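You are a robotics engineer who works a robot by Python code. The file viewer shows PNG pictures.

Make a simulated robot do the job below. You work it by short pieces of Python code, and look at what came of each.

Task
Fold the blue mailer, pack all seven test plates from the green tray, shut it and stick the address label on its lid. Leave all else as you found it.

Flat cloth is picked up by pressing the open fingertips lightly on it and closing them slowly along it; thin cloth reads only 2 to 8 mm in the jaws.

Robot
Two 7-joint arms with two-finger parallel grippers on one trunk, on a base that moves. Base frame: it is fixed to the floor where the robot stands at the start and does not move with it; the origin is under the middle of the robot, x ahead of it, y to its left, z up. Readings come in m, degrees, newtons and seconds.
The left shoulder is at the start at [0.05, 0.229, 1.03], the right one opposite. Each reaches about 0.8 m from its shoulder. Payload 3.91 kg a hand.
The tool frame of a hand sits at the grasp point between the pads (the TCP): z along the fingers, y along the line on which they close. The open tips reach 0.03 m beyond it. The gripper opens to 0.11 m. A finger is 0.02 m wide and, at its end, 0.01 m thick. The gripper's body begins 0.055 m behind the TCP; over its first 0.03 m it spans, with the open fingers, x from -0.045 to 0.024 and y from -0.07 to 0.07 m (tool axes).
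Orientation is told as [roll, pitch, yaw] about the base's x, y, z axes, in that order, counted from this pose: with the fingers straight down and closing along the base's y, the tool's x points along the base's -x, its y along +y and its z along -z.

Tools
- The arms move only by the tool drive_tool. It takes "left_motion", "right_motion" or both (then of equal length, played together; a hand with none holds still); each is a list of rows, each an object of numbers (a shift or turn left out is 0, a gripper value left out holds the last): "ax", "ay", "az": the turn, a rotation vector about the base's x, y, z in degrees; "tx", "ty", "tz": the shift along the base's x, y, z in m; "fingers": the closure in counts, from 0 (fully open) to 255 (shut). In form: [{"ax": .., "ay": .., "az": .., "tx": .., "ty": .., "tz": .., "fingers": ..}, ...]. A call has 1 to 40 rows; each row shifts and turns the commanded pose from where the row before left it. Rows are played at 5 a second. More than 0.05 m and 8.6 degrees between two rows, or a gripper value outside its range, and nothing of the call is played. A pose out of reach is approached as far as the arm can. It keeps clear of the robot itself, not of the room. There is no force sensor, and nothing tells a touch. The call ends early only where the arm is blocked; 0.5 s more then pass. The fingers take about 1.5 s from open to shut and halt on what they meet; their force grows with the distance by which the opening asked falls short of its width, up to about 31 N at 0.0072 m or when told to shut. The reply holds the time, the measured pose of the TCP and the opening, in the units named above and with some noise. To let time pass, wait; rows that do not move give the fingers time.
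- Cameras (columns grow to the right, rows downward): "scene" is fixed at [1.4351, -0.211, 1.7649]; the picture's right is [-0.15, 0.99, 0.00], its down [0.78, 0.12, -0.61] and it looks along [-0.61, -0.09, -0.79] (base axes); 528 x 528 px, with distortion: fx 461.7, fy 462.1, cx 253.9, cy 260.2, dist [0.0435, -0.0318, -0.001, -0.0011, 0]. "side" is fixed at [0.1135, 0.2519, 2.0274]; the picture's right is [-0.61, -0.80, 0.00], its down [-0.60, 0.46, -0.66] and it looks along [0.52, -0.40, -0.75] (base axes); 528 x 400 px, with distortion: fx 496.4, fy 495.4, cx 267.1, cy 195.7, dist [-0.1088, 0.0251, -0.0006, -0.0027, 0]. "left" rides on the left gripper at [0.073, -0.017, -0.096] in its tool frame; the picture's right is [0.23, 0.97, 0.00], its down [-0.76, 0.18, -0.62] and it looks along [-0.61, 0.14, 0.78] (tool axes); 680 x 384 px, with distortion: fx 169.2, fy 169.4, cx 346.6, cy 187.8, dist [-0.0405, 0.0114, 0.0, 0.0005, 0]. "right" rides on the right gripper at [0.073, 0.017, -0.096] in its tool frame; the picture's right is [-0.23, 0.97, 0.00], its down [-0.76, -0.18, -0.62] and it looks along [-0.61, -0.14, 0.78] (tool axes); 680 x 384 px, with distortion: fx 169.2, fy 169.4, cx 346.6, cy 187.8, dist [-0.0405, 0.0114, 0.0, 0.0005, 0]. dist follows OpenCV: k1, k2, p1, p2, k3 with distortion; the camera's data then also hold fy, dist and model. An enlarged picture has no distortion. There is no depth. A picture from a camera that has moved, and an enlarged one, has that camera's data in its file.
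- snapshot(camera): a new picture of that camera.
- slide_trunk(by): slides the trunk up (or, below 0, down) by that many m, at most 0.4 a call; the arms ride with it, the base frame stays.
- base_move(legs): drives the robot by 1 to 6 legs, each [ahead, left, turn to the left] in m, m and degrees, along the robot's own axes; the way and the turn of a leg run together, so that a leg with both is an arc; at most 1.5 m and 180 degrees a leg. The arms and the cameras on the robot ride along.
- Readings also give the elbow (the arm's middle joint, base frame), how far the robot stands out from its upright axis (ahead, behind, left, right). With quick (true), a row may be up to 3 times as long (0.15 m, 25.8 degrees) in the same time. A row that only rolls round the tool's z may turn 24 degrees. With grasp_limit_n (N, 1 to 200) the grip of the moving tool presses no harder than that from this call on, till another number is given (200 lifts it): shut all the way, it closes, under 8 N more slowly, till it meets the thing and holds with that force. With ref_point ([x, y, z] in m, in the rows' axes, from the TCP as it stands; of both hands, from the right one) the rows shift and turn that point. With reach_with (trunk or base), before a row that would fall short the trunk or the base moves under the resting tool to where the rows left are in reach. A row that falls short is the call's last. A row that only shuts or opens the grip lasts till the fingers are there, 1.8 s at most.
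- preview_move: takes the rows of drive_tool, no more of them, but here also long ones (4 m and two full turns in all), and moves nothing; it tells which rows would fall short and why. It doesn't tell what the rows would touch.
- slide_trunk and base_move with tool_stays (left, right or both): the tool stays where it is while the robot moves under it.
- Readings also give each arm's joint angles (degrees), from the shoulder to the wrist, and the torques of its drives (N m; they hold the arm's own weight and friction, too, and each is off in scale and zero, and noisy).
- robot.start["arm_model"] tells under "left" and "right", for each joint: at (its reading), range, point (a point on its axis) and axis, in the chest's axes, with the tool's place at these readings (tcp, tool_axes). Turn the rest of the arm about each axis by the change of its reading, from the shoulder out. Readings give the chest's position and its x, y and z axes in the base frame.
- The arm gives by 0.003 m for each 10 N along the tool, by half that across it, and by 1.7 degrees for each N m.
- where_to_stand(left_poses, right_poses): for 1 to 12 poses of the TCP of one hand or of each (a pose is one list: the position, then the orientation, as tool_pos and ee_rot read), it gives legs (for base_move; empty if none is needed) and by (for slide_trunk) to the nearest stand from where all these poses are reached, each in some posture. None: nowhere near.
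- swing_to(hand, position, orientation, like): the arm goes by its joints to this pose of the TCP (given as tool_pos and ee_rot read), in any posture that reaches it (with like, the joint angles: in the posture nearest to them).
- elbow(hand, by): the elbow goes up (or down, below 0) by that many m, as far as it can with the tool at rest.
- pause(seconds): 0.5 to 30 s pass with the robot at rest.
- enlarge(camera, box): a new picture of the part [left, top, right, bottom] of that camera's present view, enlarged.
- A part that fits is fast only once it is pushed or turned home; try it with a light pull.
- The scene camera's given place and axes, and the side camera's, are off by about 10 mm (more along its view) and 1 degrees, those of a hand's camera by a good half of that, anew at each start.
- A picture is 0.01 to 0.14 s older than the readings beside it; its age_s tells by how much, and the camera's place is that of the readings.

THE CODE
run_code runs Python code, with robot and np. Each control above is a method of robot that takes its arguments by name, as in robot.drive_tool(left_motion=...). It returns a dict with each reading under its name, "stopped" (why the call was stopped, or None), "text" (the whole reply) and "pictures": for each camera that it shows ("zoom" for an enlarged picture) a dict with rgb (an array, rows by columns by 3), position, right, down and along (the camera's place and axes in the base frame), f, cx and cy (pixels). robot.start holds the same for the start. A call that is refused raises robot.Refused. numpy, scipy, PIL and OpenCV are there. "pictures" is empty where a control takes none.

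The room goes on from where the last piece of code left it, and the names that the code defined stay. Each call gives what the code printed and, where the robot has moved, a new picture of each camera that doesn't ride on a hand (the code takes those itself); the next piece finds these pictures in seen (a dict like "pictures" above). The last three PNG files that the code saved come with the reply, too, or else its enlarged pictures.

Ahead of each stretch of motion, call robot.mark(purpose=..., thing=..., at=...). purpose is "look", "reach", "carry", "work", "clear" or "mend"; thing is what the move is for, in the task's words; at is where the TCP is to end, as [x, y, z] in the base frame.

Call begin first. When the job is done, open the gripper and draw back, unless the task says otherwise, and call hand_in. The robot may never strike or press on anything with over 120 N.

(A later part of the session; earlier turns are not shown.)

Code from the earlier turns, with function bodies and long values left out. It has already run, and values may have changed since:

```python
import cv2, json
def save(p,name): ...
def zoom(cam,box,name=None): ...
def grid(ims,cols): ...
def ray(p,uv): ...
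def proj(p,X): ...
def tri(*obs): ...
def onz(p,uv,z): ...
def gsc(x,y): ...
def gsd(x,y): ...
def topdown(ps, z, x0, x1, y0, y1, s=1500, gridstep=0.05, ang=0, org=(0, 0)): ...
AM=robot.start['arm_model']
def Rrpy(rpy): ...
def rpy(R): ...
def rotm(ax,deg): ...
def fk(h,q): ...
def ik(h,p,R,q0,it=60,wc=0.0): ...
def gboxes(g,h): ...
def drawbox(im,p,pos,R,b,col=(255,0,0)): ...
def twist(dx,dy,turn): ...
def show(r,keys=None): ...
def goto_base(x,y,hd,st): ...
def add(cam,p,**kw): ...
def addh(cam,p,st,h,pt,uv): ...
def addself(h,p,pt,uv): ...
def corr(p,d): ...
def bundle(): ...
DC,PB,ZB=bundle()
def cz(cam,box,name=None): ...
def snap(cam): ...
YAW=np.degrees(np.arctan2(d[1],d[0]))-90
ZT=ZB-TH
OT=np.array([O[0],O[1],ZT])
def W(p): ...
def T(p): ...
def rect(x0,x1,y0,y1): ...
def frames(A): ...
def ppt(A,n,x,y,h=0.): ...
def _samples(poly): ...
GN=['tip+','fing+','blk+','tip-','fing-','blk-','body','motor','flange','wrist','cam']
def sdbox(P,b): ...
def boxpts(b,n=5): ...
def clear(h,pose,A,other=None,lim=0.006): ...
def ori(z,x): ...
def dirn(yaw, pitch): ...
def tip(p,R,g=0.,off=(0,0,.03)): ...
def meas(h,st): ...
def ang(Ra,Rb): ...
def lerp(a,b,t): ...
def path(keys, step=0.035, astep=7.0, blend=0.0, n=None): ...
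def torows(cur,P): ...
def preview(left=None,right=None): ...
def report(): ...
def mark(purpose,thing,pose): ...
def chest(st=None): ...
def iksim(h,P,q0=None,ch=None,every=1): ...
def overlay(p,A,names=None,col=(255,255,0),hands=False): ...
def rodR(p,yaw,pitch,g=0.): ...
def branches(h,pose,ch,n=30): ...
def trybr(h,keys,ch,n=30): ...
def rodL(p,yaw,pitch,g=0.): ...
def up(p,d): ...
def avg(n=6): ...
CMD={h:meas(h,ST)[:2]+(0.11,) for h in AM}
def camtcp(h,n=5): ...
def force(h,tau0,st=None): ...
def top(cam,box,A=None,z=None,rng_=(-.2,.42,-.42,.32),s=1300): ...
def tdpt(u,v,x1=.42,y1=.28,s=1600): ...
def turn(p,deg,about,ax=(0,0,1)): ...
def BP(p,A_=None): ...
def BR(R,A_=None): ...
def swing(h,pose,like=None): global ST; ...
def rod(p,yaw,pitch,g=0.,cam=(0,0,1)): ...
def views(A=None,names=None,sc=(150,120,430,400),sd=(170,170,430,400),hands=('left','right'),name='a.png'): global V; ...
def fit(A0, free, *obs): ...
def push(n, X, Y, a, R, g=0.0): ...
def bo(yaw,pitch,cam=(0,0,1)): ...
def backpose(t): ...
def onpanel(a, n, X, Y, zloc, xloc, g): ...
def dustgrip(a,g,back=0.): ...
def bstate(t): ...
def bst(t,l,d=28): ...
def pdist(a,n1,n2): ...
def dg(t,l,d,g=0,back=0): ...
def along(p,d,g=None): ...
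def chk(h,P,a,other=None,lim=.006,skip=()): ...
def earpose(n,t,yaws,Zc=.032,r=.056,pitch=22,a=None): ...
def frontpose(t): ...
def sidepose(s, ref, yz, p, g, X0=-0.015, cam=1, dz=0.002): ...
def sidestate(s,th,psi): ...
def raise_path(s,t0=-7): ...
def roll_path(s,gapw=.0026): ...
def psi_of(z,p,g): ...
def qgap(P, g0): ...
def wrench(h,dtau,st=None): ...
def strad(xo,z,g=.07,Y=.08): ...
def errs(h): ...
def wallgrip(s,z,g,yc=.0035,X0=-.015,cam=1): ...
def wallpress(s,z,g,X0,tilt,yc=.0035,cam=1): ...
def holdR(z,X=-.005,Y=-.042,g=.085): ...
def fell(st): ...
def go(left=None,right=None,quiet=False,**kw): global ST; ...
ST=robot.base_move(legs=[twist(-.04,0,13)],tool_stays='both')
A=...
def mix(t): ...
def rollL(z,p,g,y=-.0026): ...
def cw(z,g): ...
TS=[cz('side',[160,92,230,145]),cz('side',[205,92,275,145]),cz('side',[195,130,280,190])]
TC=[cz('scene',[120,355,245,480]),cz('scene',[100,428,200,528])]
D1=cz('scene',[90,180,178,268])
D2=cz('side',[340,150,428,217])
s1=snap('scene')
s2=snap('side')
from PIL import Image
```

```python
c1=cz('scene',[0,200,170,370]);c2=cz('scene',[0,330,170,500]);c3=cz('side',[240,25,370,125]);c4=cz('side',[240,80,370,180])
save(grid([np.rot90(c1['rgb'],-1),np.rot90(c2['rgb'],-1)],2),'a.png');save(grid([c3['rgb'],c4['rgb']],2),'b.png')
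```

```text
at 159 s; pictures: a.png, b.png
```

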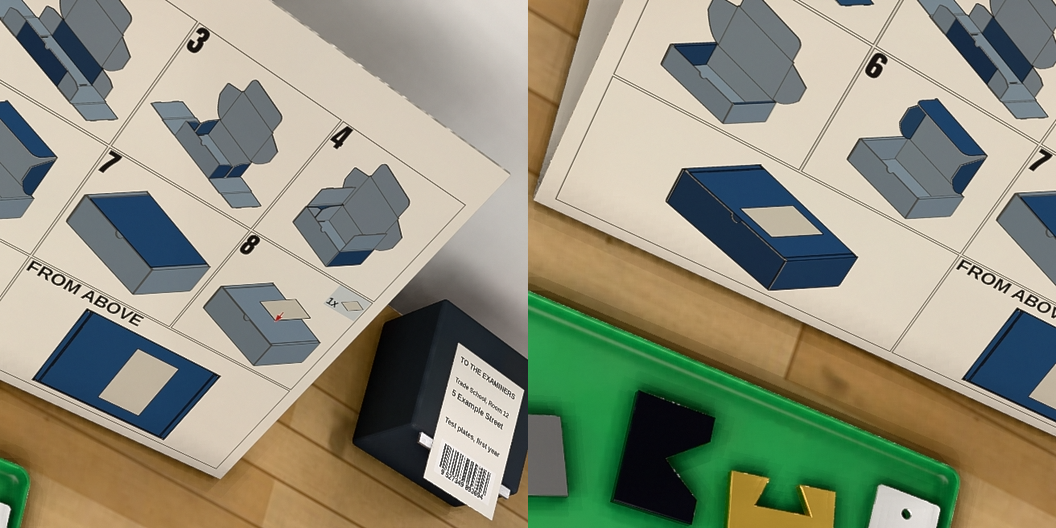

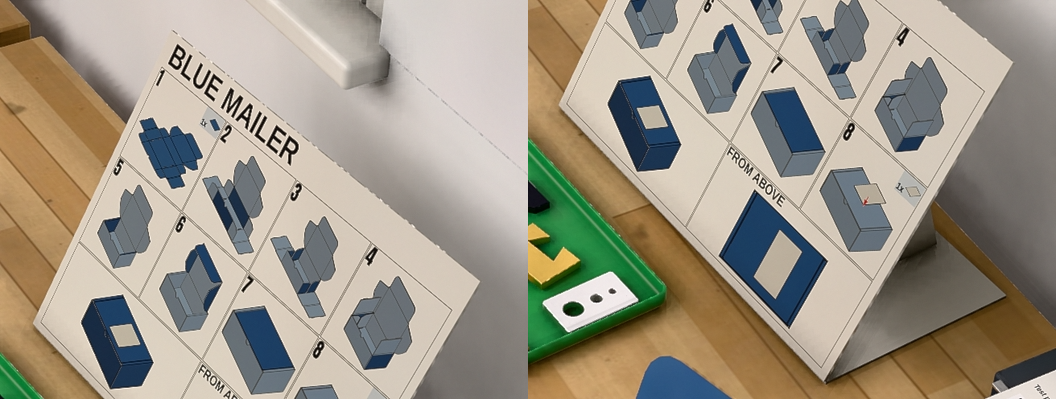

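```python
print(ST['text'])
for a_,b_ in zip([(219,127),(128,254),(389,321),(471,189)],[(341,208),(251,112),(69,186),(156,287)]):
    X,e=tri((D1,a_),(D2,b_));print(T(X),e)
print(GN); print(AM['left']['range'],AM['right']['range'])
print(DC)
```

```text
time_s: 158.5
left_tool_pos: [0.7645, -0.0566, 0.9436]
left_ee_rot: [-0.2, 17.8, -83.5]
left_finger_gap: 0.0239
left_joint angles: [116.5, 15.6, -121.2, 93.1, -46.2, 74.5, -116.3]
left_joint torques: [13.49, 0.72, 6.46, -3.15, 0.28, 0.25, -0.06]
left_elbow: [1.0134, 0.0265, 1.2318]
right_tool_pos: [0.6107, -0.1088, 0.9138]
right_ee_rot: [0.0, 0.1, 96.8]
right_finger_gap: 0.0846
right_joint angles: [117.4, 25.4, -125.9, 101.6, -68.1, 64.1, 58.5]
right_joint torques: [7.09, -1.82, 1.26, -1.53, -0.53, -0.53, 0.07]
right_elbow: [0.3697, 0.0207, 1.2264]
left joints allow a turn about the tool's z of: [60.0, -310.0]
trunk travel left (down, up): [-0.324, 0.179]
robot x, y, heading: [0.7059, 0.3439, -87.9]
stands out: [0.55, 0.295, 0.363, 0.417]
chest position: [0.7071, 0.3435, 1.1046]
chest axes: [[0.039, -0.9992, 0.0014], [0.9992, 0.039, -0.0003], [0.0002, 0.0014, 1.0]]
[ 0.5334 -0.0109  0.0758] [0.0009, 0.0009]
[0.5342 0.0655 0.0759] [0.0008, 0.0008]
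[0.4194 0.0665 0.0762] [0.0006, 0.0006]
[ 0.4188 -0.01    0.0758] [0.0007, 0.0007]
['tip+', 'fing+', 'blk+', 'tip-', 'fing-', 'blk-', 'body', 'motor', 'flange', 'wrist', 'cam']
[[-66.0, 170.0], [-23.0, 147.0], [-147.0, 147.0], [2.0, 144.0], [-164.0, 164.0], [-115.0, 115.0], [-172.0, 172.0]] [[-66.0, 170.0], [-23.0, 147.0], [-147.0, 147.0], [2.0, 144.0], [-164.0, 164.0], [-115.0, 115.0], [-172.0, 172.0]]
{'scene': array([-0.0137, -0.0005,  0.0004,  0.0157,  0.0031,  0.0023]), 'side': array([-0.0015, -0.0043, -0.0194, -0.004 ,  0.0061,  0.0008]), 'left': array([-0.0013, -0.0023,  0.0054,  0.0078,  0.0025,  0.0065]), 'right': array([-0.0035,  0.0035, -0.0016, -0.0058,  0.0047,  0.0004])}
at 159 s; pictures: none, as the robot has not moved
```

```python
c1=cz('scene',[370,290,528,480]);c2=cz('side',[60,100,260,330]);c3=cz('side',[220,250,420,400])
save(grid([c1['rgb'],c2['rgb'],c3['rgb']],3),'a.png');print(c1['rgb'].shape,c2['rgb'].shape,c3['rgb'].shape)
print(T(onz(s1,(415,455),0.03)),T(onz(s1,(408,382),0.03)),T(onz(s1,(470,460),0.03)))
```

```text
(528, 528, 3) (399, 528, 3) (399, 528, 3)
[-0.4227  0.041  -0.8472] [-0.3709 -0.2313 -0.8472] [-0.6094 -0.002  -0.8472]
at 159 s; pictures: a.png
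```

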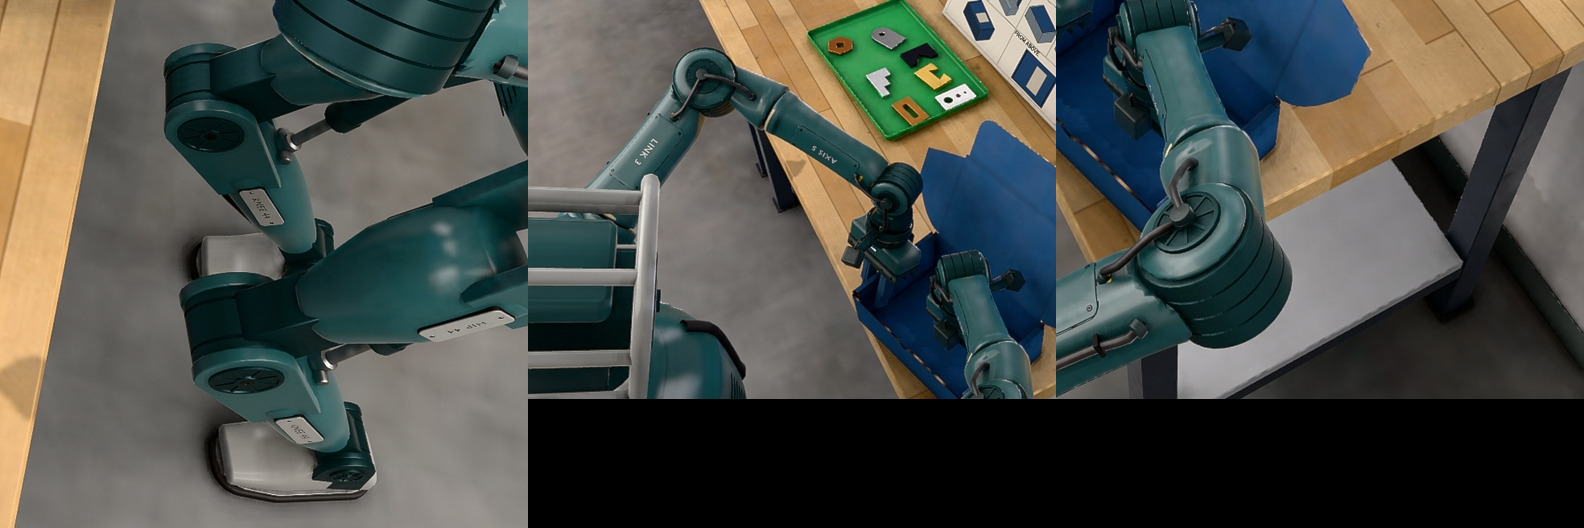

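```python
A1=dict(A);A1.update(x=.055,y=.08,yaw=0.)
def rebase(p,a0,a1):
    R=rotm((0,0,1),a1['yaw']-a0['yaw']);o0=np.array([a0['x'],a0['y'],0]);o1=np.array([a1['x'],a1['y'],0])
    return (o1+R@(p[0]-o0),R@p[1],p[2])
def alerp(a0,a1,t): return {k:a0.get(k,0)+(a1.get(k,0)-a0.get(k,0))*t for k in set(a0)|set(a1)}
c0,Rc0=chest();h0=np.degrees(np.arctan2(Rc0[1,0],Rc0[0,0]));print(c0,h0)
CH1=(np.array([-.385,.11,c0[2]]),np.eye(3))
def pre(p):  # pose now that rides to p with the base move
    R=rotm((0,0,1),h0);return (c0+R@(p[0]-CH1[0]),R@p[1],p[2])
Rpark=tip((.02,-.19,.17),ori(dirn(10,62),(1,0,1)),.06)
r1=up(holdR(.125,X=-.02),0);Rp=pre(Rpark)
PR1=path([CMD['right'],holdR(.06,X=-.008),r1],step=.03)
PR2=qgap(path([r1,Rp],step=.03),.085)
Lp=cw(.034,.004)
PL1=[Lp]*len(PR1)
n=max(len(PR2),9)
ts=[(1-np.cos(np.pi*t))/2 for t in np.linspace(0,1,n+1)[1:]]
As=[alerp(A,A1,t) for t in ts]
PL2=[up(rebase(Lp,A,a),.001*min(1,3*t)) for a,t in zip(As,ts)]
chk('right',PR1,A,other=Lp);chk('right',PR2,As[:len(PR2)],other=Lp)
preview(left=PL1+PL2,right=PR1+PR2);print(len(PR1),len(PR2),n)
qs=iksim('left',PL2,every=4);qs=iksim('right',PR1+PR2,every=4)
print(cw(.034,.024)[0]-CMD['left'][0])
```

```text
[-0.4672 -0.1192  0.2274] 11.46037375120888
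right 5 rows; closest {}
right 7 rows; closest {}
left 14 every row is in reach
right 12 every row is in reach
5 7 9
0 [ 111   19 -114   92  -53   80 -113] err 0.0000 margin 33 elbow [-0.2   0.25  0.33]
4 [ 101   27 -104   79  -66   96 -135] err 0.0000 margin 19 elbow [-0.21  0.29  0.28]
8 [  99   27 -103   62  -72  102 -157] err 0.0000 margin 13 elbow [-0.21  0.29  0.27]
0 [ 113   30 -117  102  -72   72   61] err 0.0000 margin 30 elbow [-0.09 -0.42  0.33]
4 [ 116   33 -101  101  -68   90   61] err 0.0000 margin 25 elbow [-0.1  -0.44  0.34]
8 [119  59 -96 121 -80  89  58] err 0.0000 margin 23 elbow [-0.17 -0.55  0.31]
11 [115  80 -87 128 -87  88  47] err 0.0000 margin 16 elbow [-0.25 -0.62  0.26]
[0. 0. 0.]
at 159 s; pictures: scene, side
```

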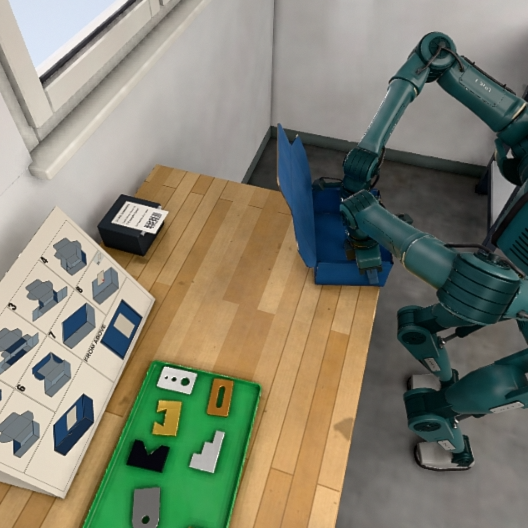

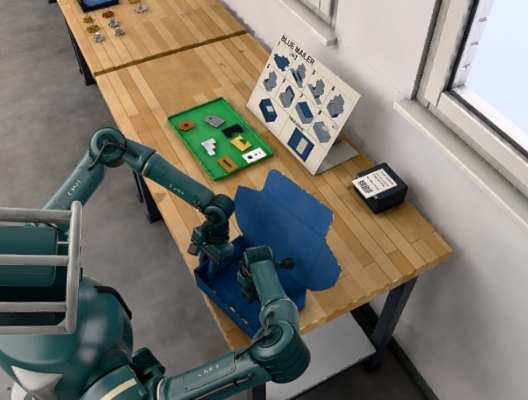

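```python
Rpark=tip((.09,-.20,.17),ori(dirn(10,72),(1,0,1)),.06);Rp=pre(Rpark)
PR2=qgap(path([r1,Rp],step=.03,n=n),.085)
chk('right',PR2,As,other=Lp)
qs=iksim('right',PR1+PR2,every=13)
mark('reach','mailer',Lp)
go(left=PL1,right=PR1)
assert .006<ST['left_finger_gap']<.011
mark('carry','mailer',PL2[-1])
go(left=PL2,right=PR2)
A=dict(A1)
views(A,sc=(190,170,410,390),sd=(170,120,400,350))
```

```text
right 9 rows; closest {}
0 [ 113   30 -117  102  -72   72   61] err 0.0000 margin 30 elbow [-0.09 -0.42  0.33]
13 [116  65 -94 106 -83  91  39] err 0.0000 margin 24 elbow [-0.19 -0.57  0.29]
left tcp [-0.082   0.0037  0.0665] err mm [0.  1.8 0.9] rot [ 0.  0. -0.] gap 0.0094 q [116.6, 15.6, -121.1, 93.3, -46.1, 74.6, -116.1]
right tcp [-0.0193 -0.1466  0.1598] err mm [-0.6 -0.  -0.4] rot [0.1 0.1 0.2] gap 0.0849 q [129.0, 29.1, -117.5, 101.0, -57.7, 79.0, 55.9]
left tcp [0.014  0.2004 0.067 ] err mm [-0.3  2.3  0.4] rot [-0.1 -0.1 -0. ] gap 0.0094 q [107.1, 24.6, -120.2, 62.2, -59.2, 95.0, -161.0]
right tcp [ 0.0527 -0.3314  0.1989] err mm [1.4 0.6 0.4] rot [0.2 0.5 0.1] gap 0.0599 q [139.7, 61.0, -123.7, 105.4, -74.0, 79.5, 36.8]
at 163 s; pictures: scene, side, a.png
```

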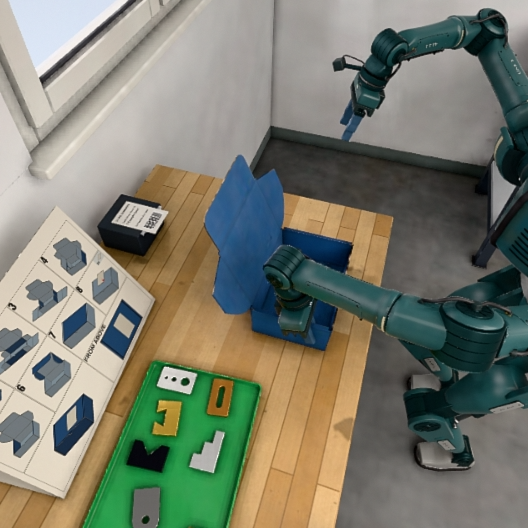

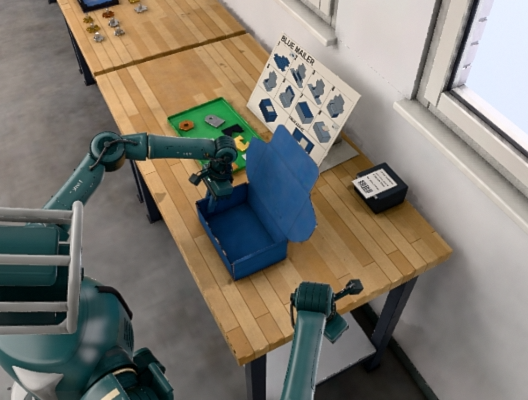

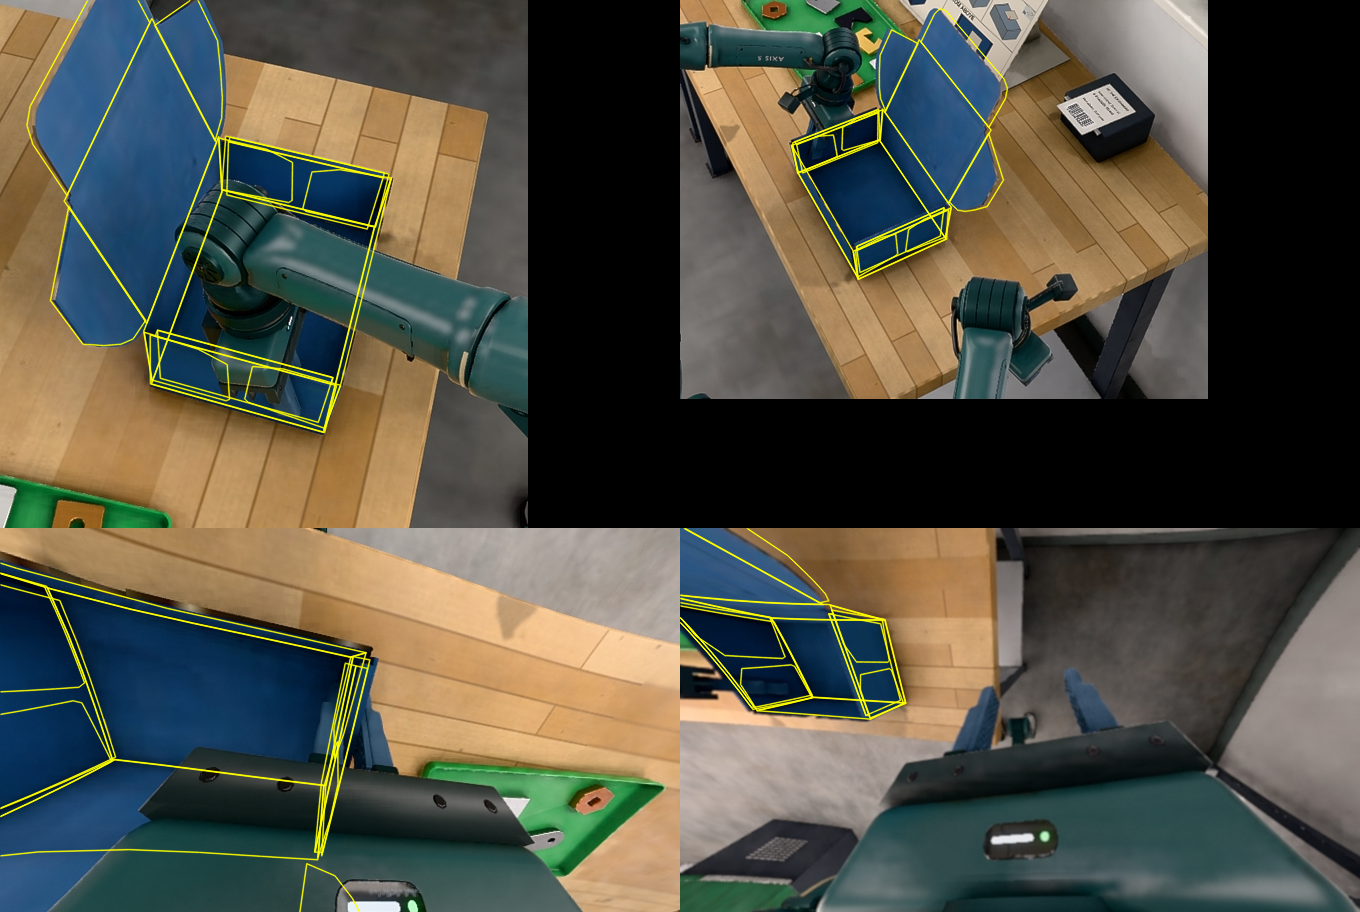

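```python
Ts=cz('scene',[80,350,270,528]);Td=cz('side',[160,90,280,185])
Ts1=cz('scene',[140,355,245,445]);Ts2=cz('scene',[110,430,235,528])
org=(OT[0],OT[1])
def td(ps,z,x0,x1,y0,y1,s=2500,g=.05): return topdown(ps,OT[2]+z,x0,x1,y0,y1,s=s,gridstep=g,ang=YAW,org=org)
save(grid([td([Ts,Ts1,Ts2],.010,.03,.34,.30,.68,s=2400),td([Td],.010,.03,.34,.30,.68,s=2400)],2),'a.png')
save(grid([Ts1['rgb'],Ts2['rgb'],Td['rgb']],3),'b.png')
```

```text
at 163 s; pictures: a.png, b.png
```

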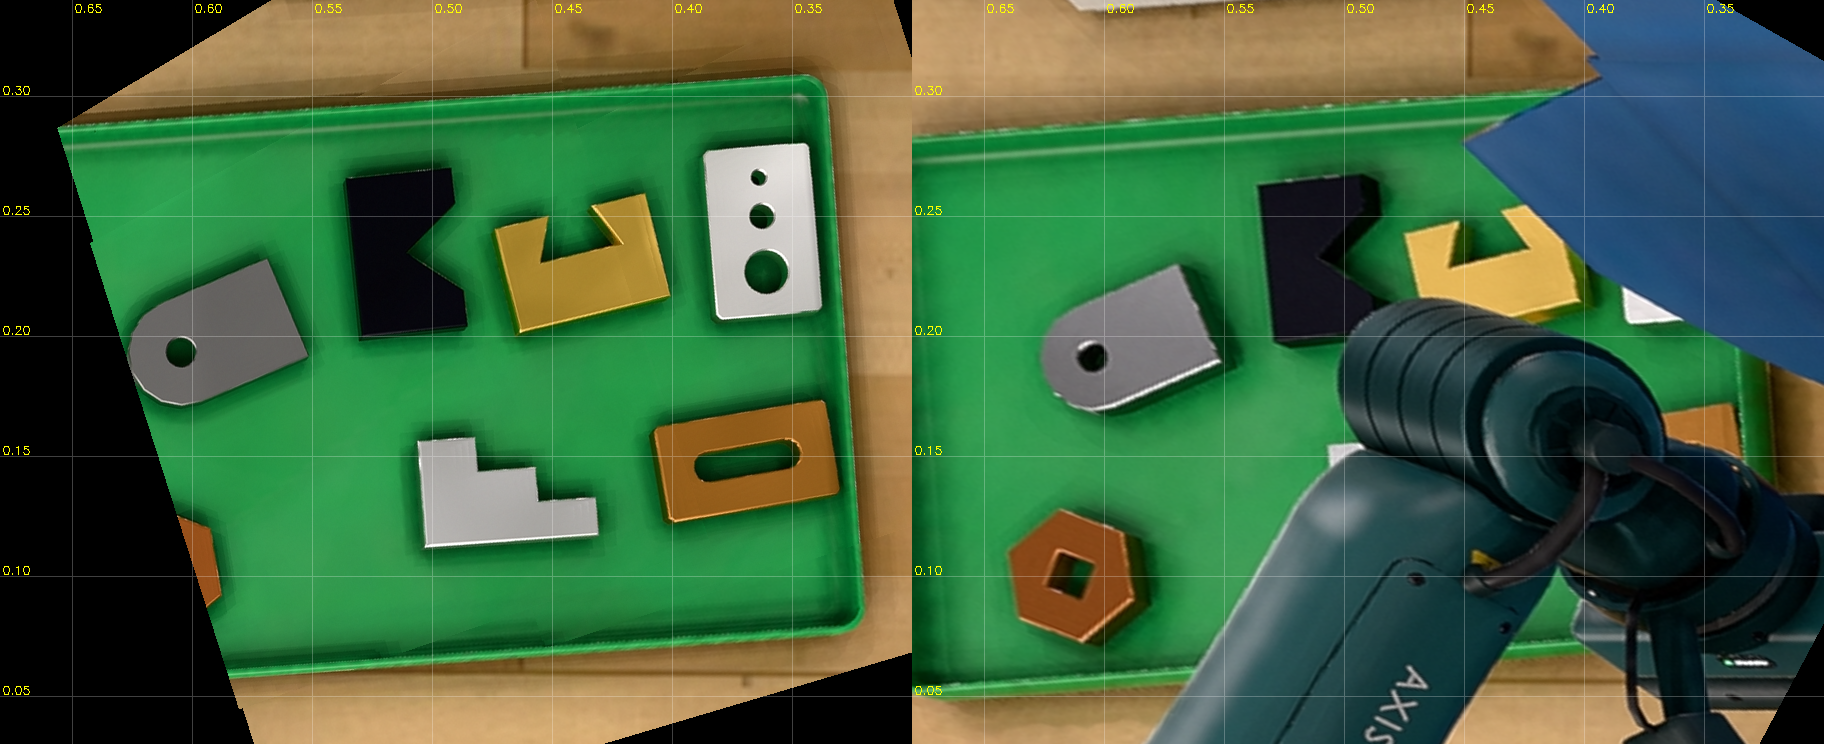

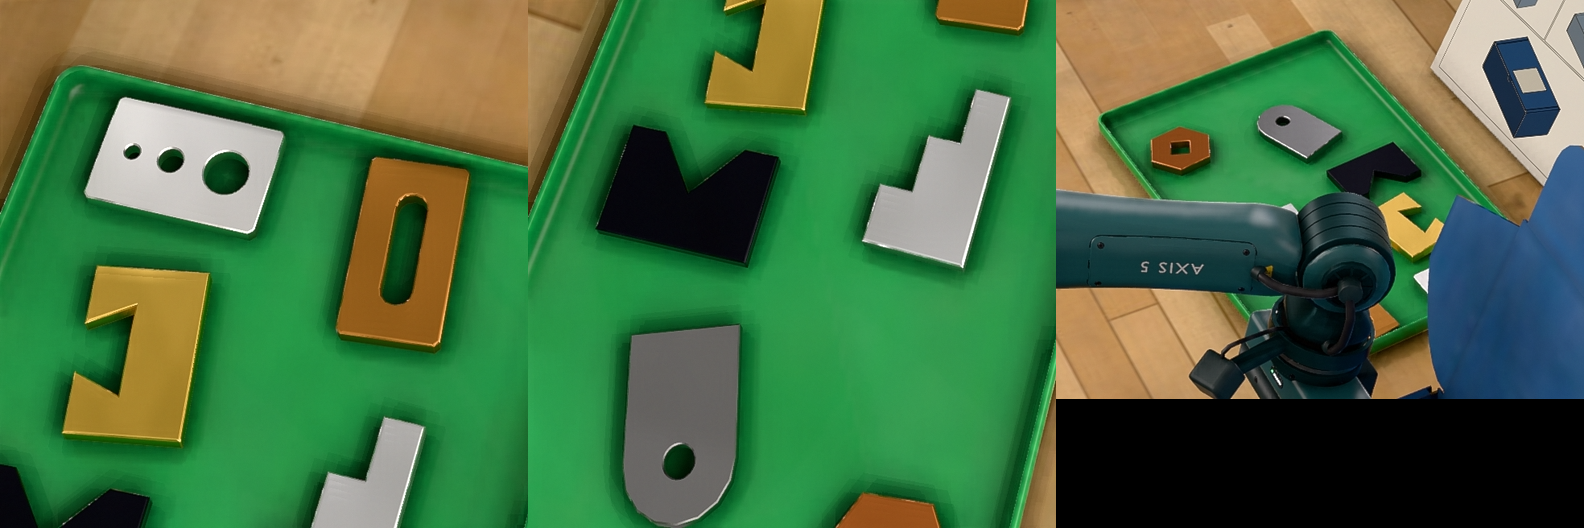

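```python
def Rcl(psi): return ori((0,0,-1),(np.sin(np.radians(psi)),-np.cos(np.radians(psi)),0))
# name: grip X, Y, closing yaw, width, opening, offset of the plate's middle from the grip (to the left), stack
PLT={'orange':(.1475,.3687,9.5,.040,.056,0.,-1),'white':(.2434,.3623,4.4,.070,.081,0.,1),'black':(.2335,.513,5.3,.068,.081,-.002,1),
 'grey':(.199,.5898,22.6,.044,.060,.003,-1),'brass':(.2328,.4258,13.6,.044,.060,.012,1),'silver':(.1345,.4904,4.3,.045,.060,-.022,-1),'hex':(.1020,.614,42.,.049,.062,0.,1)}
def gp(n,z,g=None): x,y,psi,w,o,off,s=PLT[n];return tip((x,y,z),Rcl(psi),o if g is None else g)
CH1=(np.array([-.372,.125,c0[2]]),np.eye(3))
hov=up(gp('orange',.11),[-.02,.015,0]);Lq=pre(hov);print(Lq[0])
l0=up(cw(.034,.024),[0,.002,.001]);l1=up(l0,[0,0,.068])
PL=[l0,l0]+qgap(path([l0,l1,Lq],step=.03,astep=8,blend=.012),.024)
chk('left',PL,A)
qs=iksim('left',PL,every=5);preview(left=PL)
for n in PLT:
    print(n,end=' ');iksim('left',[gp(n,.007)],q0=qs[-1],ch=CH1);iksim('left',[gp(n,.11)],q0=qs[-1],ch=CH1)
for s in (-1,1):
    p=tip(BP((.0,s*.042,.006)),Rcl(0),.082);iksim('left',[p,up(p,.11)],q0=qs[-1],ch=CH1);chk('left',path([p,up(p,.11)],step=.01),A,lim=.02)
# the hands' ride with the base
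for h,p0 in (('left',Lq),('right',CMD['right'])):
    P=[]
    for t in np.linspace(0,1,12):
        R=rotm((0,0,1),-h0*t);P.append((c0+(CH1[0]-c0)*t+R@(p0[0]-c0),R@p0[1],p0[2]))
    chk(h,P,A,lim=.04);print(P[-1][0])
```

```text
[-0.0291  0.2335  0.14  ]
left 18 rows; closest {'fing-:stripL': (5.8, 0), 'tip-:innerL': (5.8, 0), 'fing-:innerL': (5.8, 0), 'tip-:stripL': (5.8, 2)}
0 [ 103   26 -111   62  -66   99 -159] err 0.0000 margin 13 elbow [-0.21  0.29  0.28]
5 [ 108   30 -105   63  -66  105 -142] err 0.0000 margin 10 elbow [-0.23  0.3   0.31]
10 [ 110   38 -106   75  -66   98 -100] err 0.0000 margin 17 elbow [-0.26  0.33  0.31]
15 [ 112   45 -104   86  -72   94  -57] err 0.0000 margin 21 elbow [-0.29  0.36  0.31]
17 [ 112   47 -104   89  -75   93  -39] err 0.0000 margin 22 elbow [-0.3   0.36  0.31]
left 18 every row is in reach
orange 0 [ 100   44 -105   87  -82   83  -38] err 0.0000 margin 32 elbow [-0.09  0.55  0.26]
0 [ 111   42 -103   84  -75   93  -40] err 0.0000 margin 22 elbow [-0.09  0.55  0.31]
white 0 [  95   26 -103   52  -80   85  -60] err 0.0000 margin 30 elbow [-0.04  0.47  0.25]
0 [ 105   24 -102   47  -76   95  -63] err 0.0000 margin 20 elbow [-0.04  0.46  0.3 ]
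black 0 [  95   38 -103   46  -80   86  -78] err 0.0000 margin 29 elbow [-0.07  0.53  0.25]
0 [ 105   35 -103   40  -79   97  -80] err 0.0000 margin 18 elbow [-0.06  0.52  0.29]
grey 0 [  96   48 -104   49  -81   86  -67] err 0.0000 margin 29 elbow [-0.1   0.57  0.25]
0 [ 107   45 -104   44  -80   97  -70] err 0.0000 margin 18 elbow [-0.1   0.56  0.29]
brass 0 [  96   34 -103   55  -80   85  -56] err 0.0000 margin 30 elbow [-0.05  0.51  0.25]
0 [ 106   32 -103   50  -76   95  -58] err 0.0000 margin 20 elbow [-0.06  0.5   0.3 ]
silver 0 [ 100   58 -104   85  -84   85  -59] err 0.0000 margin 30 elbow [-0.14  0.61  0.25]
0 [ 112   56 -104   82  -79   96  -61] err 0.0000 margin 19 elbow [-0.14  0.6   0.29]
hex 0 [ 101   70 -106   79  -85   86  -40] err 0.0000 margin 29 elbow [-0.2   0.64  0.25]
0 [ 114   67 -105   75  -83   99  -41] err 0.0000 margin 16 elbow [-0.19  0.63  0.28]
0 [ 100   -2 -102   80  -78   80  -10] err 0.0000 margin 21 elbow [-0.02  0.33  0.28]
1 [111  -2 -96  77 -69  89 -13] err 0.0000 margin 21 elbow [-0.03  0.33  0.33]
left 11 rows; closest {'tip+:base': (13.8, 0), 'tip-:base': (13.8, 0), 'tip+:table': (16.0, 0), 'tip-:table': (16.0, 0)}
0 [ 101   13 -103   95  -80   79  -11] err 0.0000 margin 36 elbow [-0.02  0.41  0.28]
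1 [112  14 -97  91 -69  88 -14] err 0.0000 margin 27 elbow [-0.04  0.41  0.34]
left 11 rows; closest {'tip+:base': (13.8, 0), 'tip-:base': (13.8, 0), 'tip+:table': (16.0, 0), 'tip-:table': (16.0, 0)}
left 12 rows; closest {'tip+:front': (38.3, 0), 'tip+:fearL': (38.7, 0), 'tip+:sideL': (38.2, 0)}
[0.1275 0.3837 0.14  ]
right 12 rows; closest {}
[ 0.0939 -0.1866  0.1985]
at 163 s; pictures: scene, side
```

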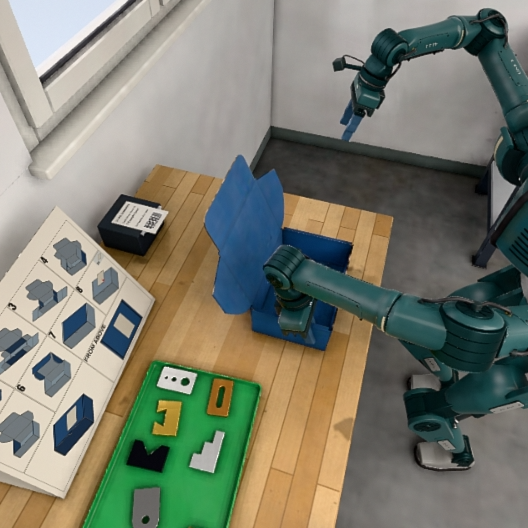

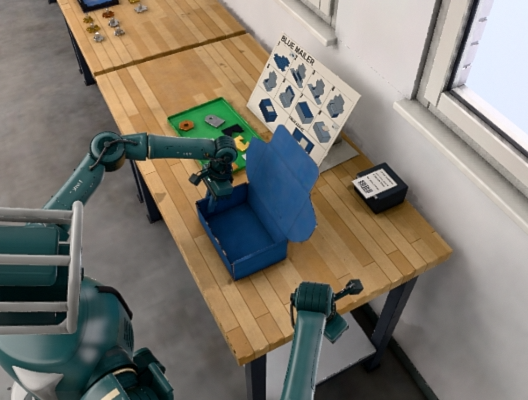

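```python
mark('clear','mailer',l1)
go(left=PL)
mark('reach','orange test plate',hov)
wb=W(CH1[0]);leg=goto_base(wb[0],wb[1],YAW,ST);print(leg)
ST=robot.base_move(legs=[leg]);print(ST['stopped'])
for h in AM: CMD[h]=meas(h,ST)[:2]+(CMD[h][2],)
report();print(chest())
hl=snap('left')
def drawplates(p,z=.010,d=(0,0)):
    im=p['rgb'].copy()
    for P in OUT.values():
        Q=np.array([W((x+d[0],y+d[1],z)) for x,y in P]);cv2.polylines(im,[np.round(proj(p,Q)*16).astype(np.int32)],True,(255,0,255),1,cv2.LINE_AA,4)
    return im
px=lambda L:[(.34-r/2400,.68-c/2400) for c,r in L]
OUT={'white':px([(704,151),(808,143),(822,308),(716,321)]),'orange':px([(654,428),(825,400),(839,494),(670,523)]),'brass':px([(494,229),(645,194),(670,295),(520,333)]),
'black':px([(346,179),(451,168),(467,330),(360,341)]),'silver':px([(418,441),(476,437),(477,471),(536,467),(538,501),(597,498),(598,535),(425,548)]),
'grey':px([(267,259),(308,357),(200,402),(150,395),(128,355),(160,303)]),'hex':px([(146,505),(207,524),(222,593),(171,636),(109,617),(96,547)])}
hz=cz('left',[230,30,480,220])
save(grid([drawplates(hl),drawplates(hz)],2),'a.png')
```

```text
left tcp [-0.0306  0.2329  0.1399] err mm [-1.5 -0.6 -0.1] rot [ 0.1 -0.2  0.3] gap 0.0562 q [126.7, 42.4, -125.4, 89.7, -63.6, 82.3, -43.1]
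right tcp [ 0.0524 -0.3313  0.1988] err mm [1.1 0.8 0.3] rot [0.2 0.3 0.1] gap 0.0599 q [139.7, 61.0, -123.8, 105.5, -74.2, 79.3, 37.0]
[0.11864307329737665, 0.23526824986679584, -11.460373751208863]
None
left tcp [0.1275 0.3839 0.1409] err mm [0. 0. 0.] rot [0. 0. 0.] gap 0.0562 q [126.7, 42.4, -125.4, 89.6, -63.6, 82.3, -43.3]
right tcp [ 0.0971 -0.1847  0.1989] err mm [0. 0. 0.] rot [0. 0. 0.] gap 0.0599 q [139.7, 61.0, -123.8, 105.5, -74.1, 79.3, 37.0]
(array([-0.3695,  0.1229,  0.2277]), array([[ 1.    , -0.0019,  0.0002],
       [ 0.0019,  1.    ,  0.0002],
       [-0.0001, -0.0002,  1.    ]]))
at 170 s; pictures: scene, side, a.png
```

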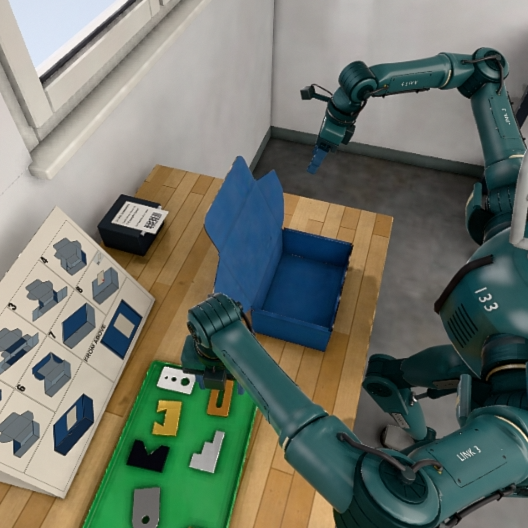

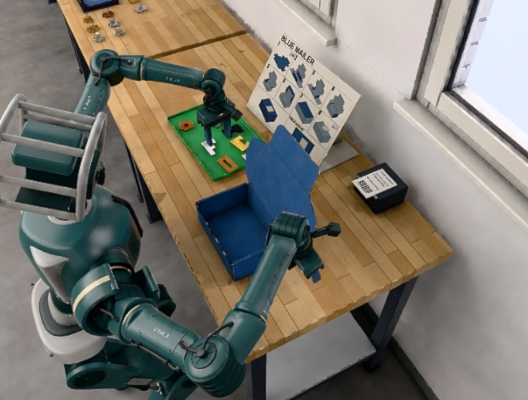

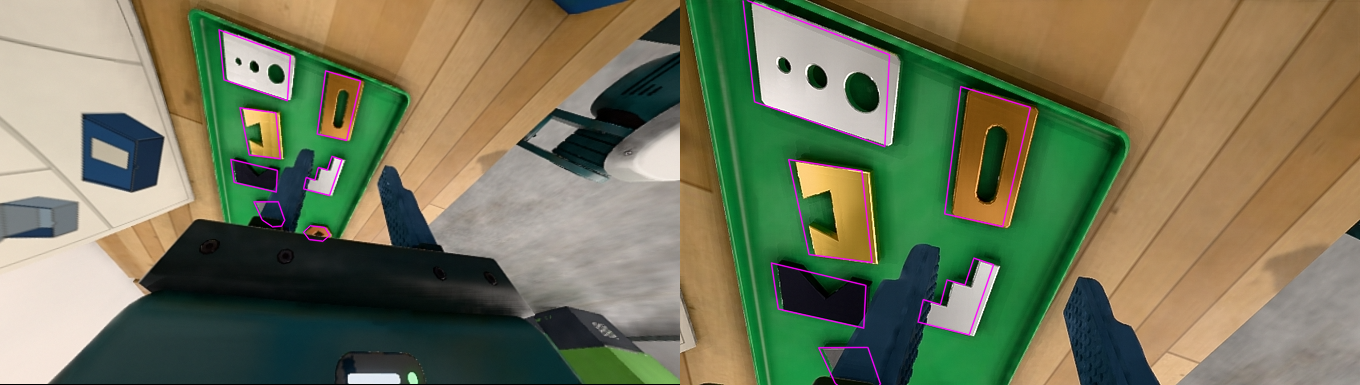

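```python
hz1=cz('left',[200,15,400,150]);hz2=cz('left',[215,120,415,250])
def tdo(ps,z=.010,x0=.03,x1=.34,y0=.30,y1=.68,s=2400,d=(0,0)):
    im=td(ps,z,x0,x1,y0,y1,s=s)
    for P in OUT.values():
        cv2.polylines(im,[np.round(np.array([((y1-y-d[1])*s,(x1-x-d[0])*s) for x,y in P])*16).astype(np.int32)],True,(255,0,255),1,cv2.LINE_AA,4)
    return im
def drawtips(p,h,im=None):
    im=p['rgb'].copy() if im is None else im;m=meas(h,ST)
    for k in (1,-1):
        Q=np.array([W(m[0]+m[1]@np.array([x,k*(m[2]/2+y),.03])) for x,y in ((-.01,0),(.01,0),(.01,.01),(-.01,.01))])
        cv2.polylines(im,[np.round(proj(p,Q)*16).astype(np.int32)],True,(0,255,255),1,cv2.LINE_AA,4)
    return im
hz3=cz('left',[280,130,430,215])
save(grid([tdo([hl,hz2,hz1]),drawtips(hz3,'left')],2),'a.png')
```

```text
at 170 s; pictures: a.png
```

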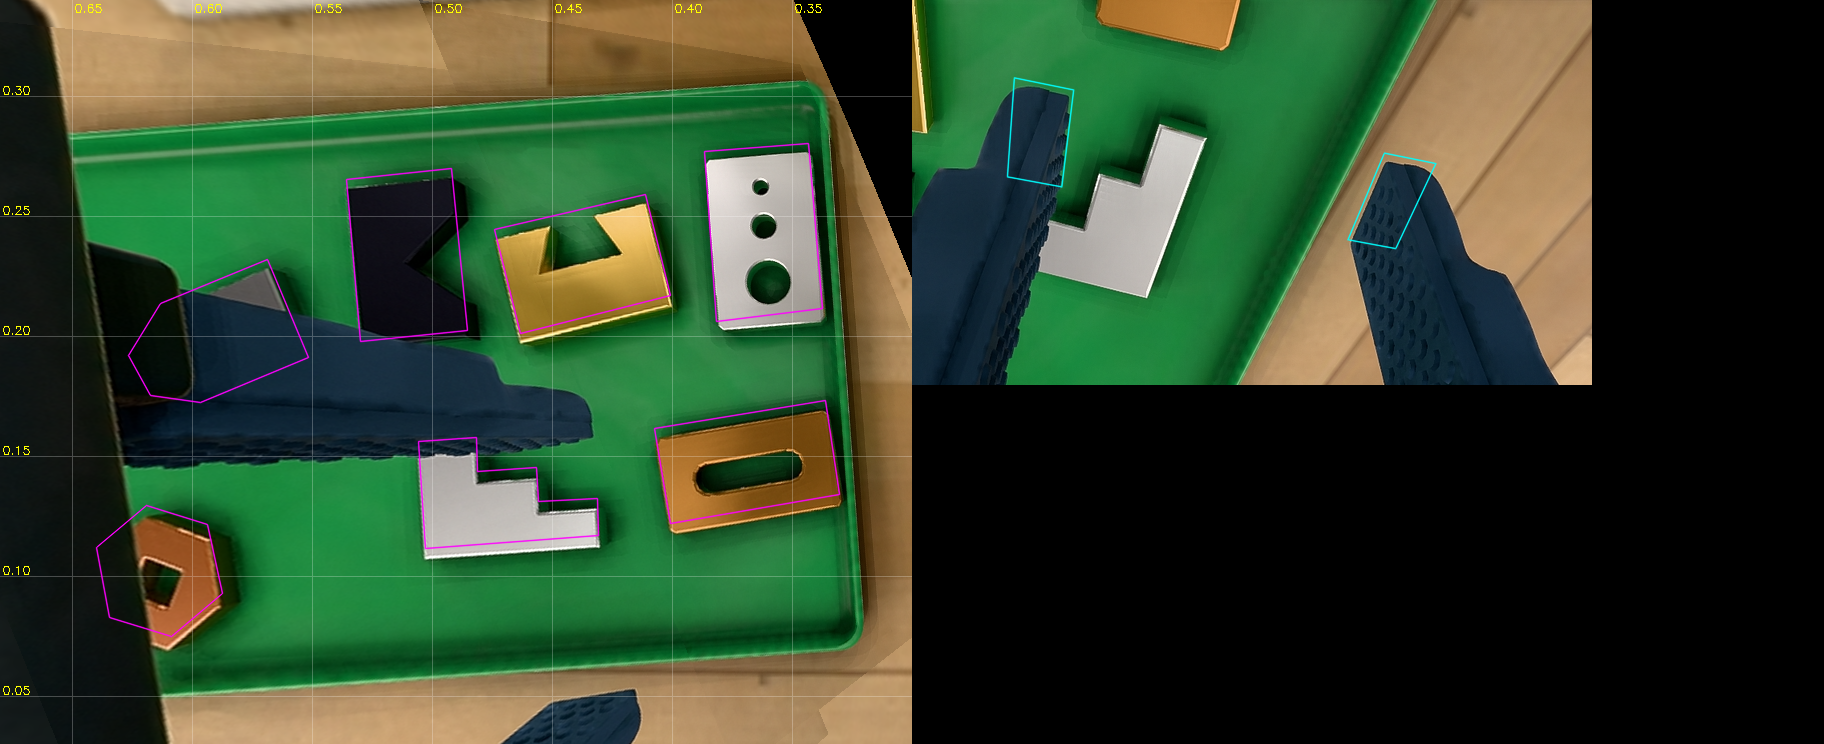

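```python
DX=-.0036
PLT={k:(v[0]+DX,v[1]-.0004)+v[2:] for k,v in PLT.items()}
def shiftgrip(n,d):
    x,y,psi,w,o,off,s=PLT[n];PLT[n]=(x-d*np.sin(np.radians(psi)),y+d*np.cos(np.radians(psi)),psi,w,o,off-d,s)
shiftgrip('orange',.009)
ZH=.108
def drop(n,z,g): x,y,psi,w,o,off,s=PLT[n];return tip(BP((0.,s*.043-off,z)),BR(Rcl(0)),g)
def via(a,b):
    R=lerp(a,b,.55)[1];return tip((.075 if a[0][0]>.13 else .06,.295,ZH+.004),R,a[2])
def carry(n,zg,zd):
    w=PLT[n][3];g=w-.009;a=gp(n,zg,g);b=drop(n,zd,g)
    a1=up(a,.03);a2=up(a,[-.01,0,ZH-zg]) if PLT[n][1]<.40 else lerp(up(a,ZH-zg-.02),via(a,b),.25)
    P=path([a,a1,a2,via(a,b),drop(n,ZH,g),up(b,.012)],step=.044,astep=8,blend=.03)
    return P+[up(b,.004),b]
def back(p,n,zg):
    o=PLT[n][4];a=gp(n,zg);top=(np.r_[p[0][:2],ZH+.03],p[1],p[2]);v=via(a,top)
    a2=up(a,[-.01,0,ZH-zg]) if PLT[n][1]<.40 else lerp(up(a,ZH-zg-.02),v,.25)
    P=qgap(path([p,top,v,a2,up(a,.04),up(a,.014)],step=.046,astep=8,blend=.03),p[2])
    return P+[up(a,.005),a]
for n in PLT:
    P=carry(n,.005,.007);print(n);chk('left',[gp(n,.005)]+P,A,lim=.022,skip=('table','base'))
    chk('left',back(drop(n,.007,.06),n,.005),A,lim=.022,skip=('table','base'))
save(tdo([hl,hz2,hz1],d=(DX,-.0004)),'a.png')
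```

```text
orange
left 15 rows; closest {'cam:dustL': (18.3, 0)}
left 14 rows; closest {'cam:dustL': (18.3, 11)}
white
left 15 rows; closest {}
left 14 rows; closest {}
black
left 16 rows; closest {}
left 15 rows; closest {}
grey
left 19 rows; closest {}
left 18 rows; closest {}
brass
left 15 rows; closest {}
left 14 rows; closest {}
silver
left 16 rows; closest {}
left 15 rows; closest {}
hex
left 18 rows; closest {}
left 16 rows; closest {}
at 170 s; pictures: a.png
```

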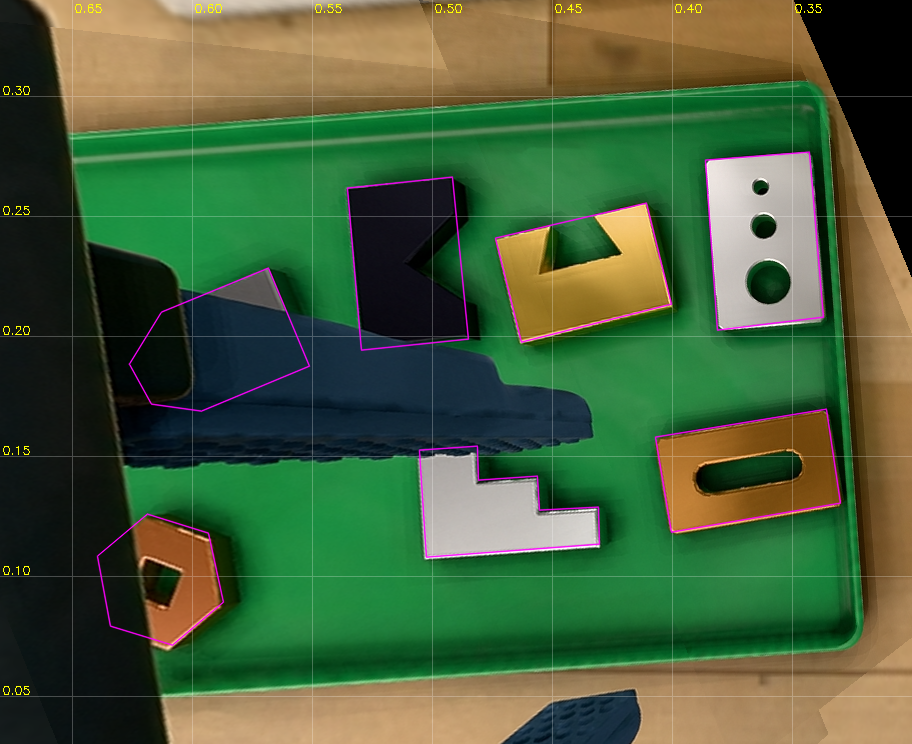

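```python
ZG=.0055
a=gp('orange',ZG);mark('reach','orange test plate',a)
P=path([CMD['left'],up(a,.05),up(a,.014)],step=.035,blend=.02)+[up(a,.005),a]
chk('left',P,A,lim=.02,skip=('table',))
go(left=P);print(ST['left_joint torques'])
h2=cz('left',[270,110,450,212]);z2=cz('scene',[170,340,260,430])
save(grid([drawtips(h2,'left',drawplates(h2,d=(DX,-.0004))),z2['rgb']],2),'a.png')
```

```text
left 5 rows; closest {'cam:dustL': (18.3, 2)}
left tcp [0.1426 0.3769 0.0375] err mm [ 0.2 -0.2  2. ] rot [-0.1 -0.1  0.1] gap 0.0562 q [113.1, 41.3, -124.5, 88.9, -71.7, 72.3, -40.9]
right tcp [ 0.0969 -0.1848  0.1992] err mm [-0.2 -0.   0.3] rot [ 0.1 -0.1  0.1] gap 0.0599 q [139.8, 60.9, -123.7, 105.4, -74.0, 79.5, 36.9]
[12.17, -1.65, 5.52, -2.6, -0.04, -0.26, -0.01]
at 171 s; pictures: scene, side, a.png
```

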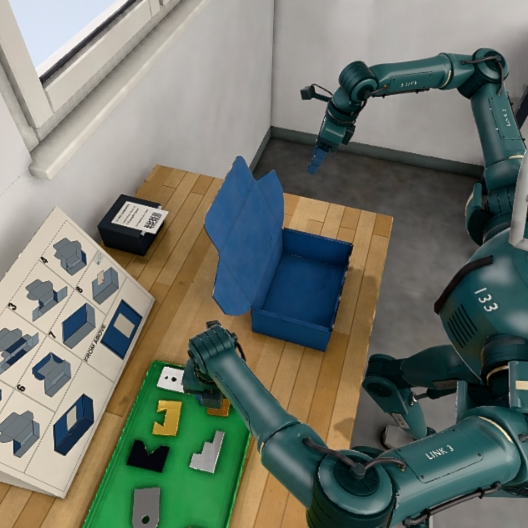

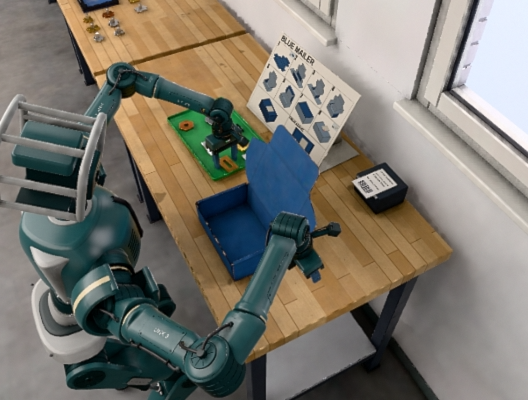

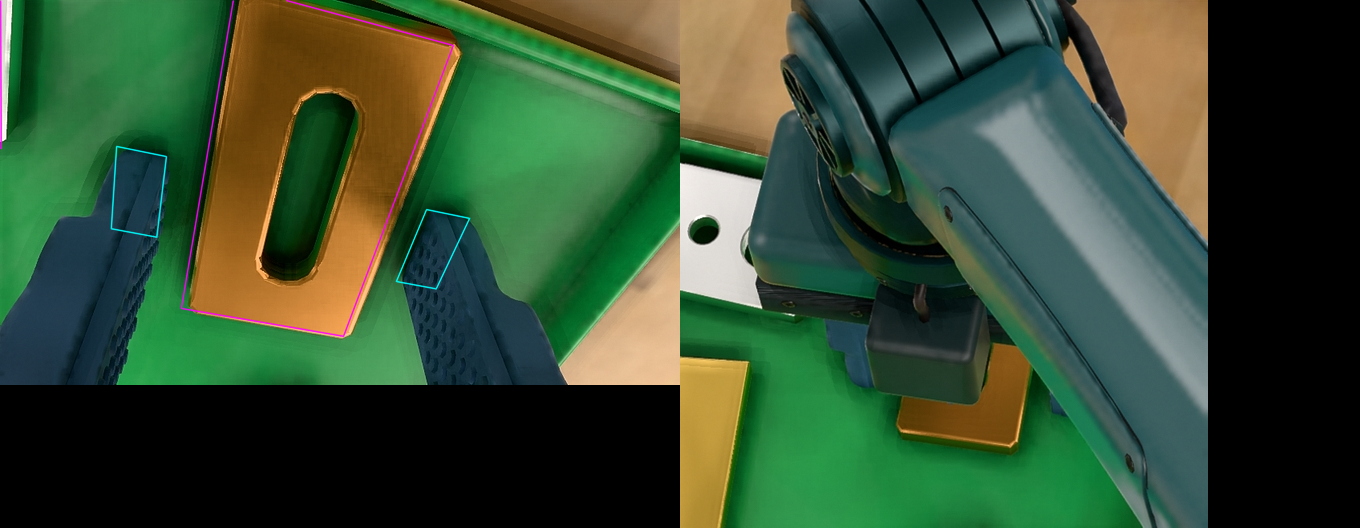

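```python
PLT={k:(v[0]-.001,)+v[1:] for k,v in PLT.items()}
ZG=.0072
def grab(n,zg=None):
    w=PLT[n][3];a=gp(n,zg or ZG,w-.009)
    go(left=[a,a,a],quiet=True);g=ST['left_finger_gap'];print(n,'gap',g,'err',np.round(errs('left')[0],1))
    assert w-.006<g<w+.004
def bring(n,zd):
    P=carry(n,ZG,zd);mark('carry',n+' test plate',P[-1]);go(left=P,quiet=True)
    print(n,'set, gap',ST['left_finger_gap'],'err',np.round(errs('left')[0],1),'t',ST['time_s'])
def look():
    h2=cz('left',[250,90,470,215]);z2=cz('side',[190,185,300,280]);save(grid([h2['rgb'],z2['rgb']],2),'a.png');return h2
grab('orange');bring('orange',.006);h2=look()
```

```text
orange gap 0.0395 err [-0.4 -0.1 -1.3]
orange set, gap 0.0395 err [0.5 1.  2.6] t 175.0
at 175 s; pictures: scene, side, a.png
```

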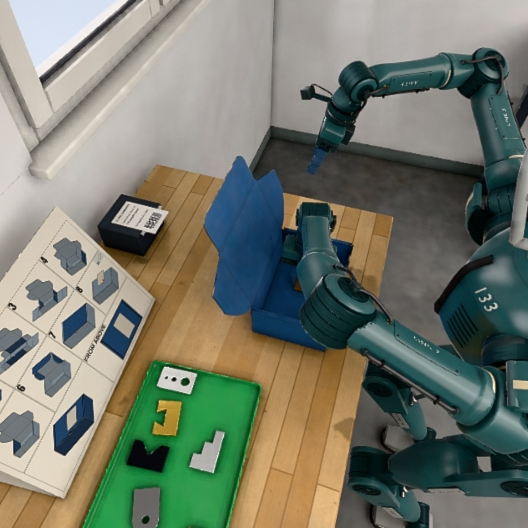

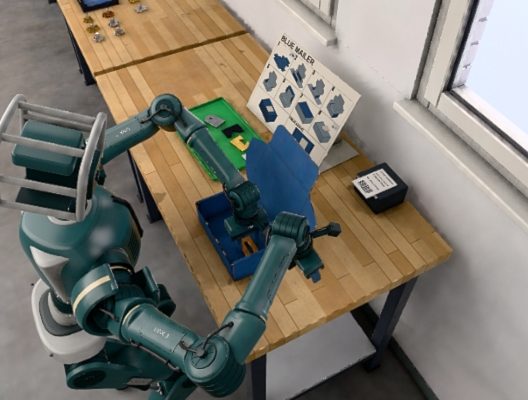

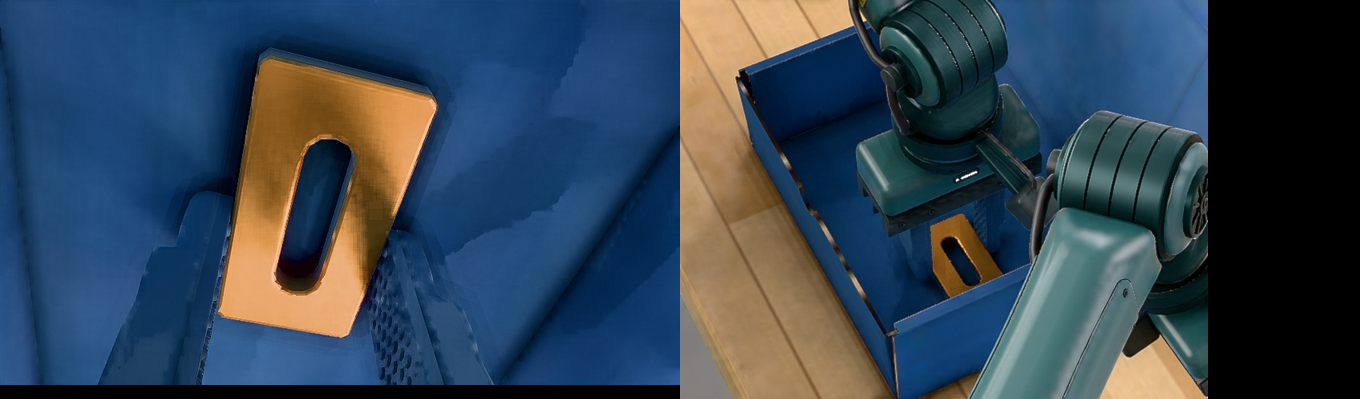

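```python
r=robot.snapshot(camera='left');print(r['text'][:700])
def now(h='left'):
    r=robot.snapshot(camera=h);p=corr(r['pictures'][h],DC[h]*0)
    Rc=np.array([p['right'],p['down'],p['along']]).T;return r,p
r,p=now();m=meas('left',ST);print(T(p['position'])-m[1]@np.array([.073,-.017,-.096])-CMD['left'][0])
```

```text
taken
[ 0.0005  0.001  -0.0009]
at 175 s; pictures: none, as the robot has not moved
```

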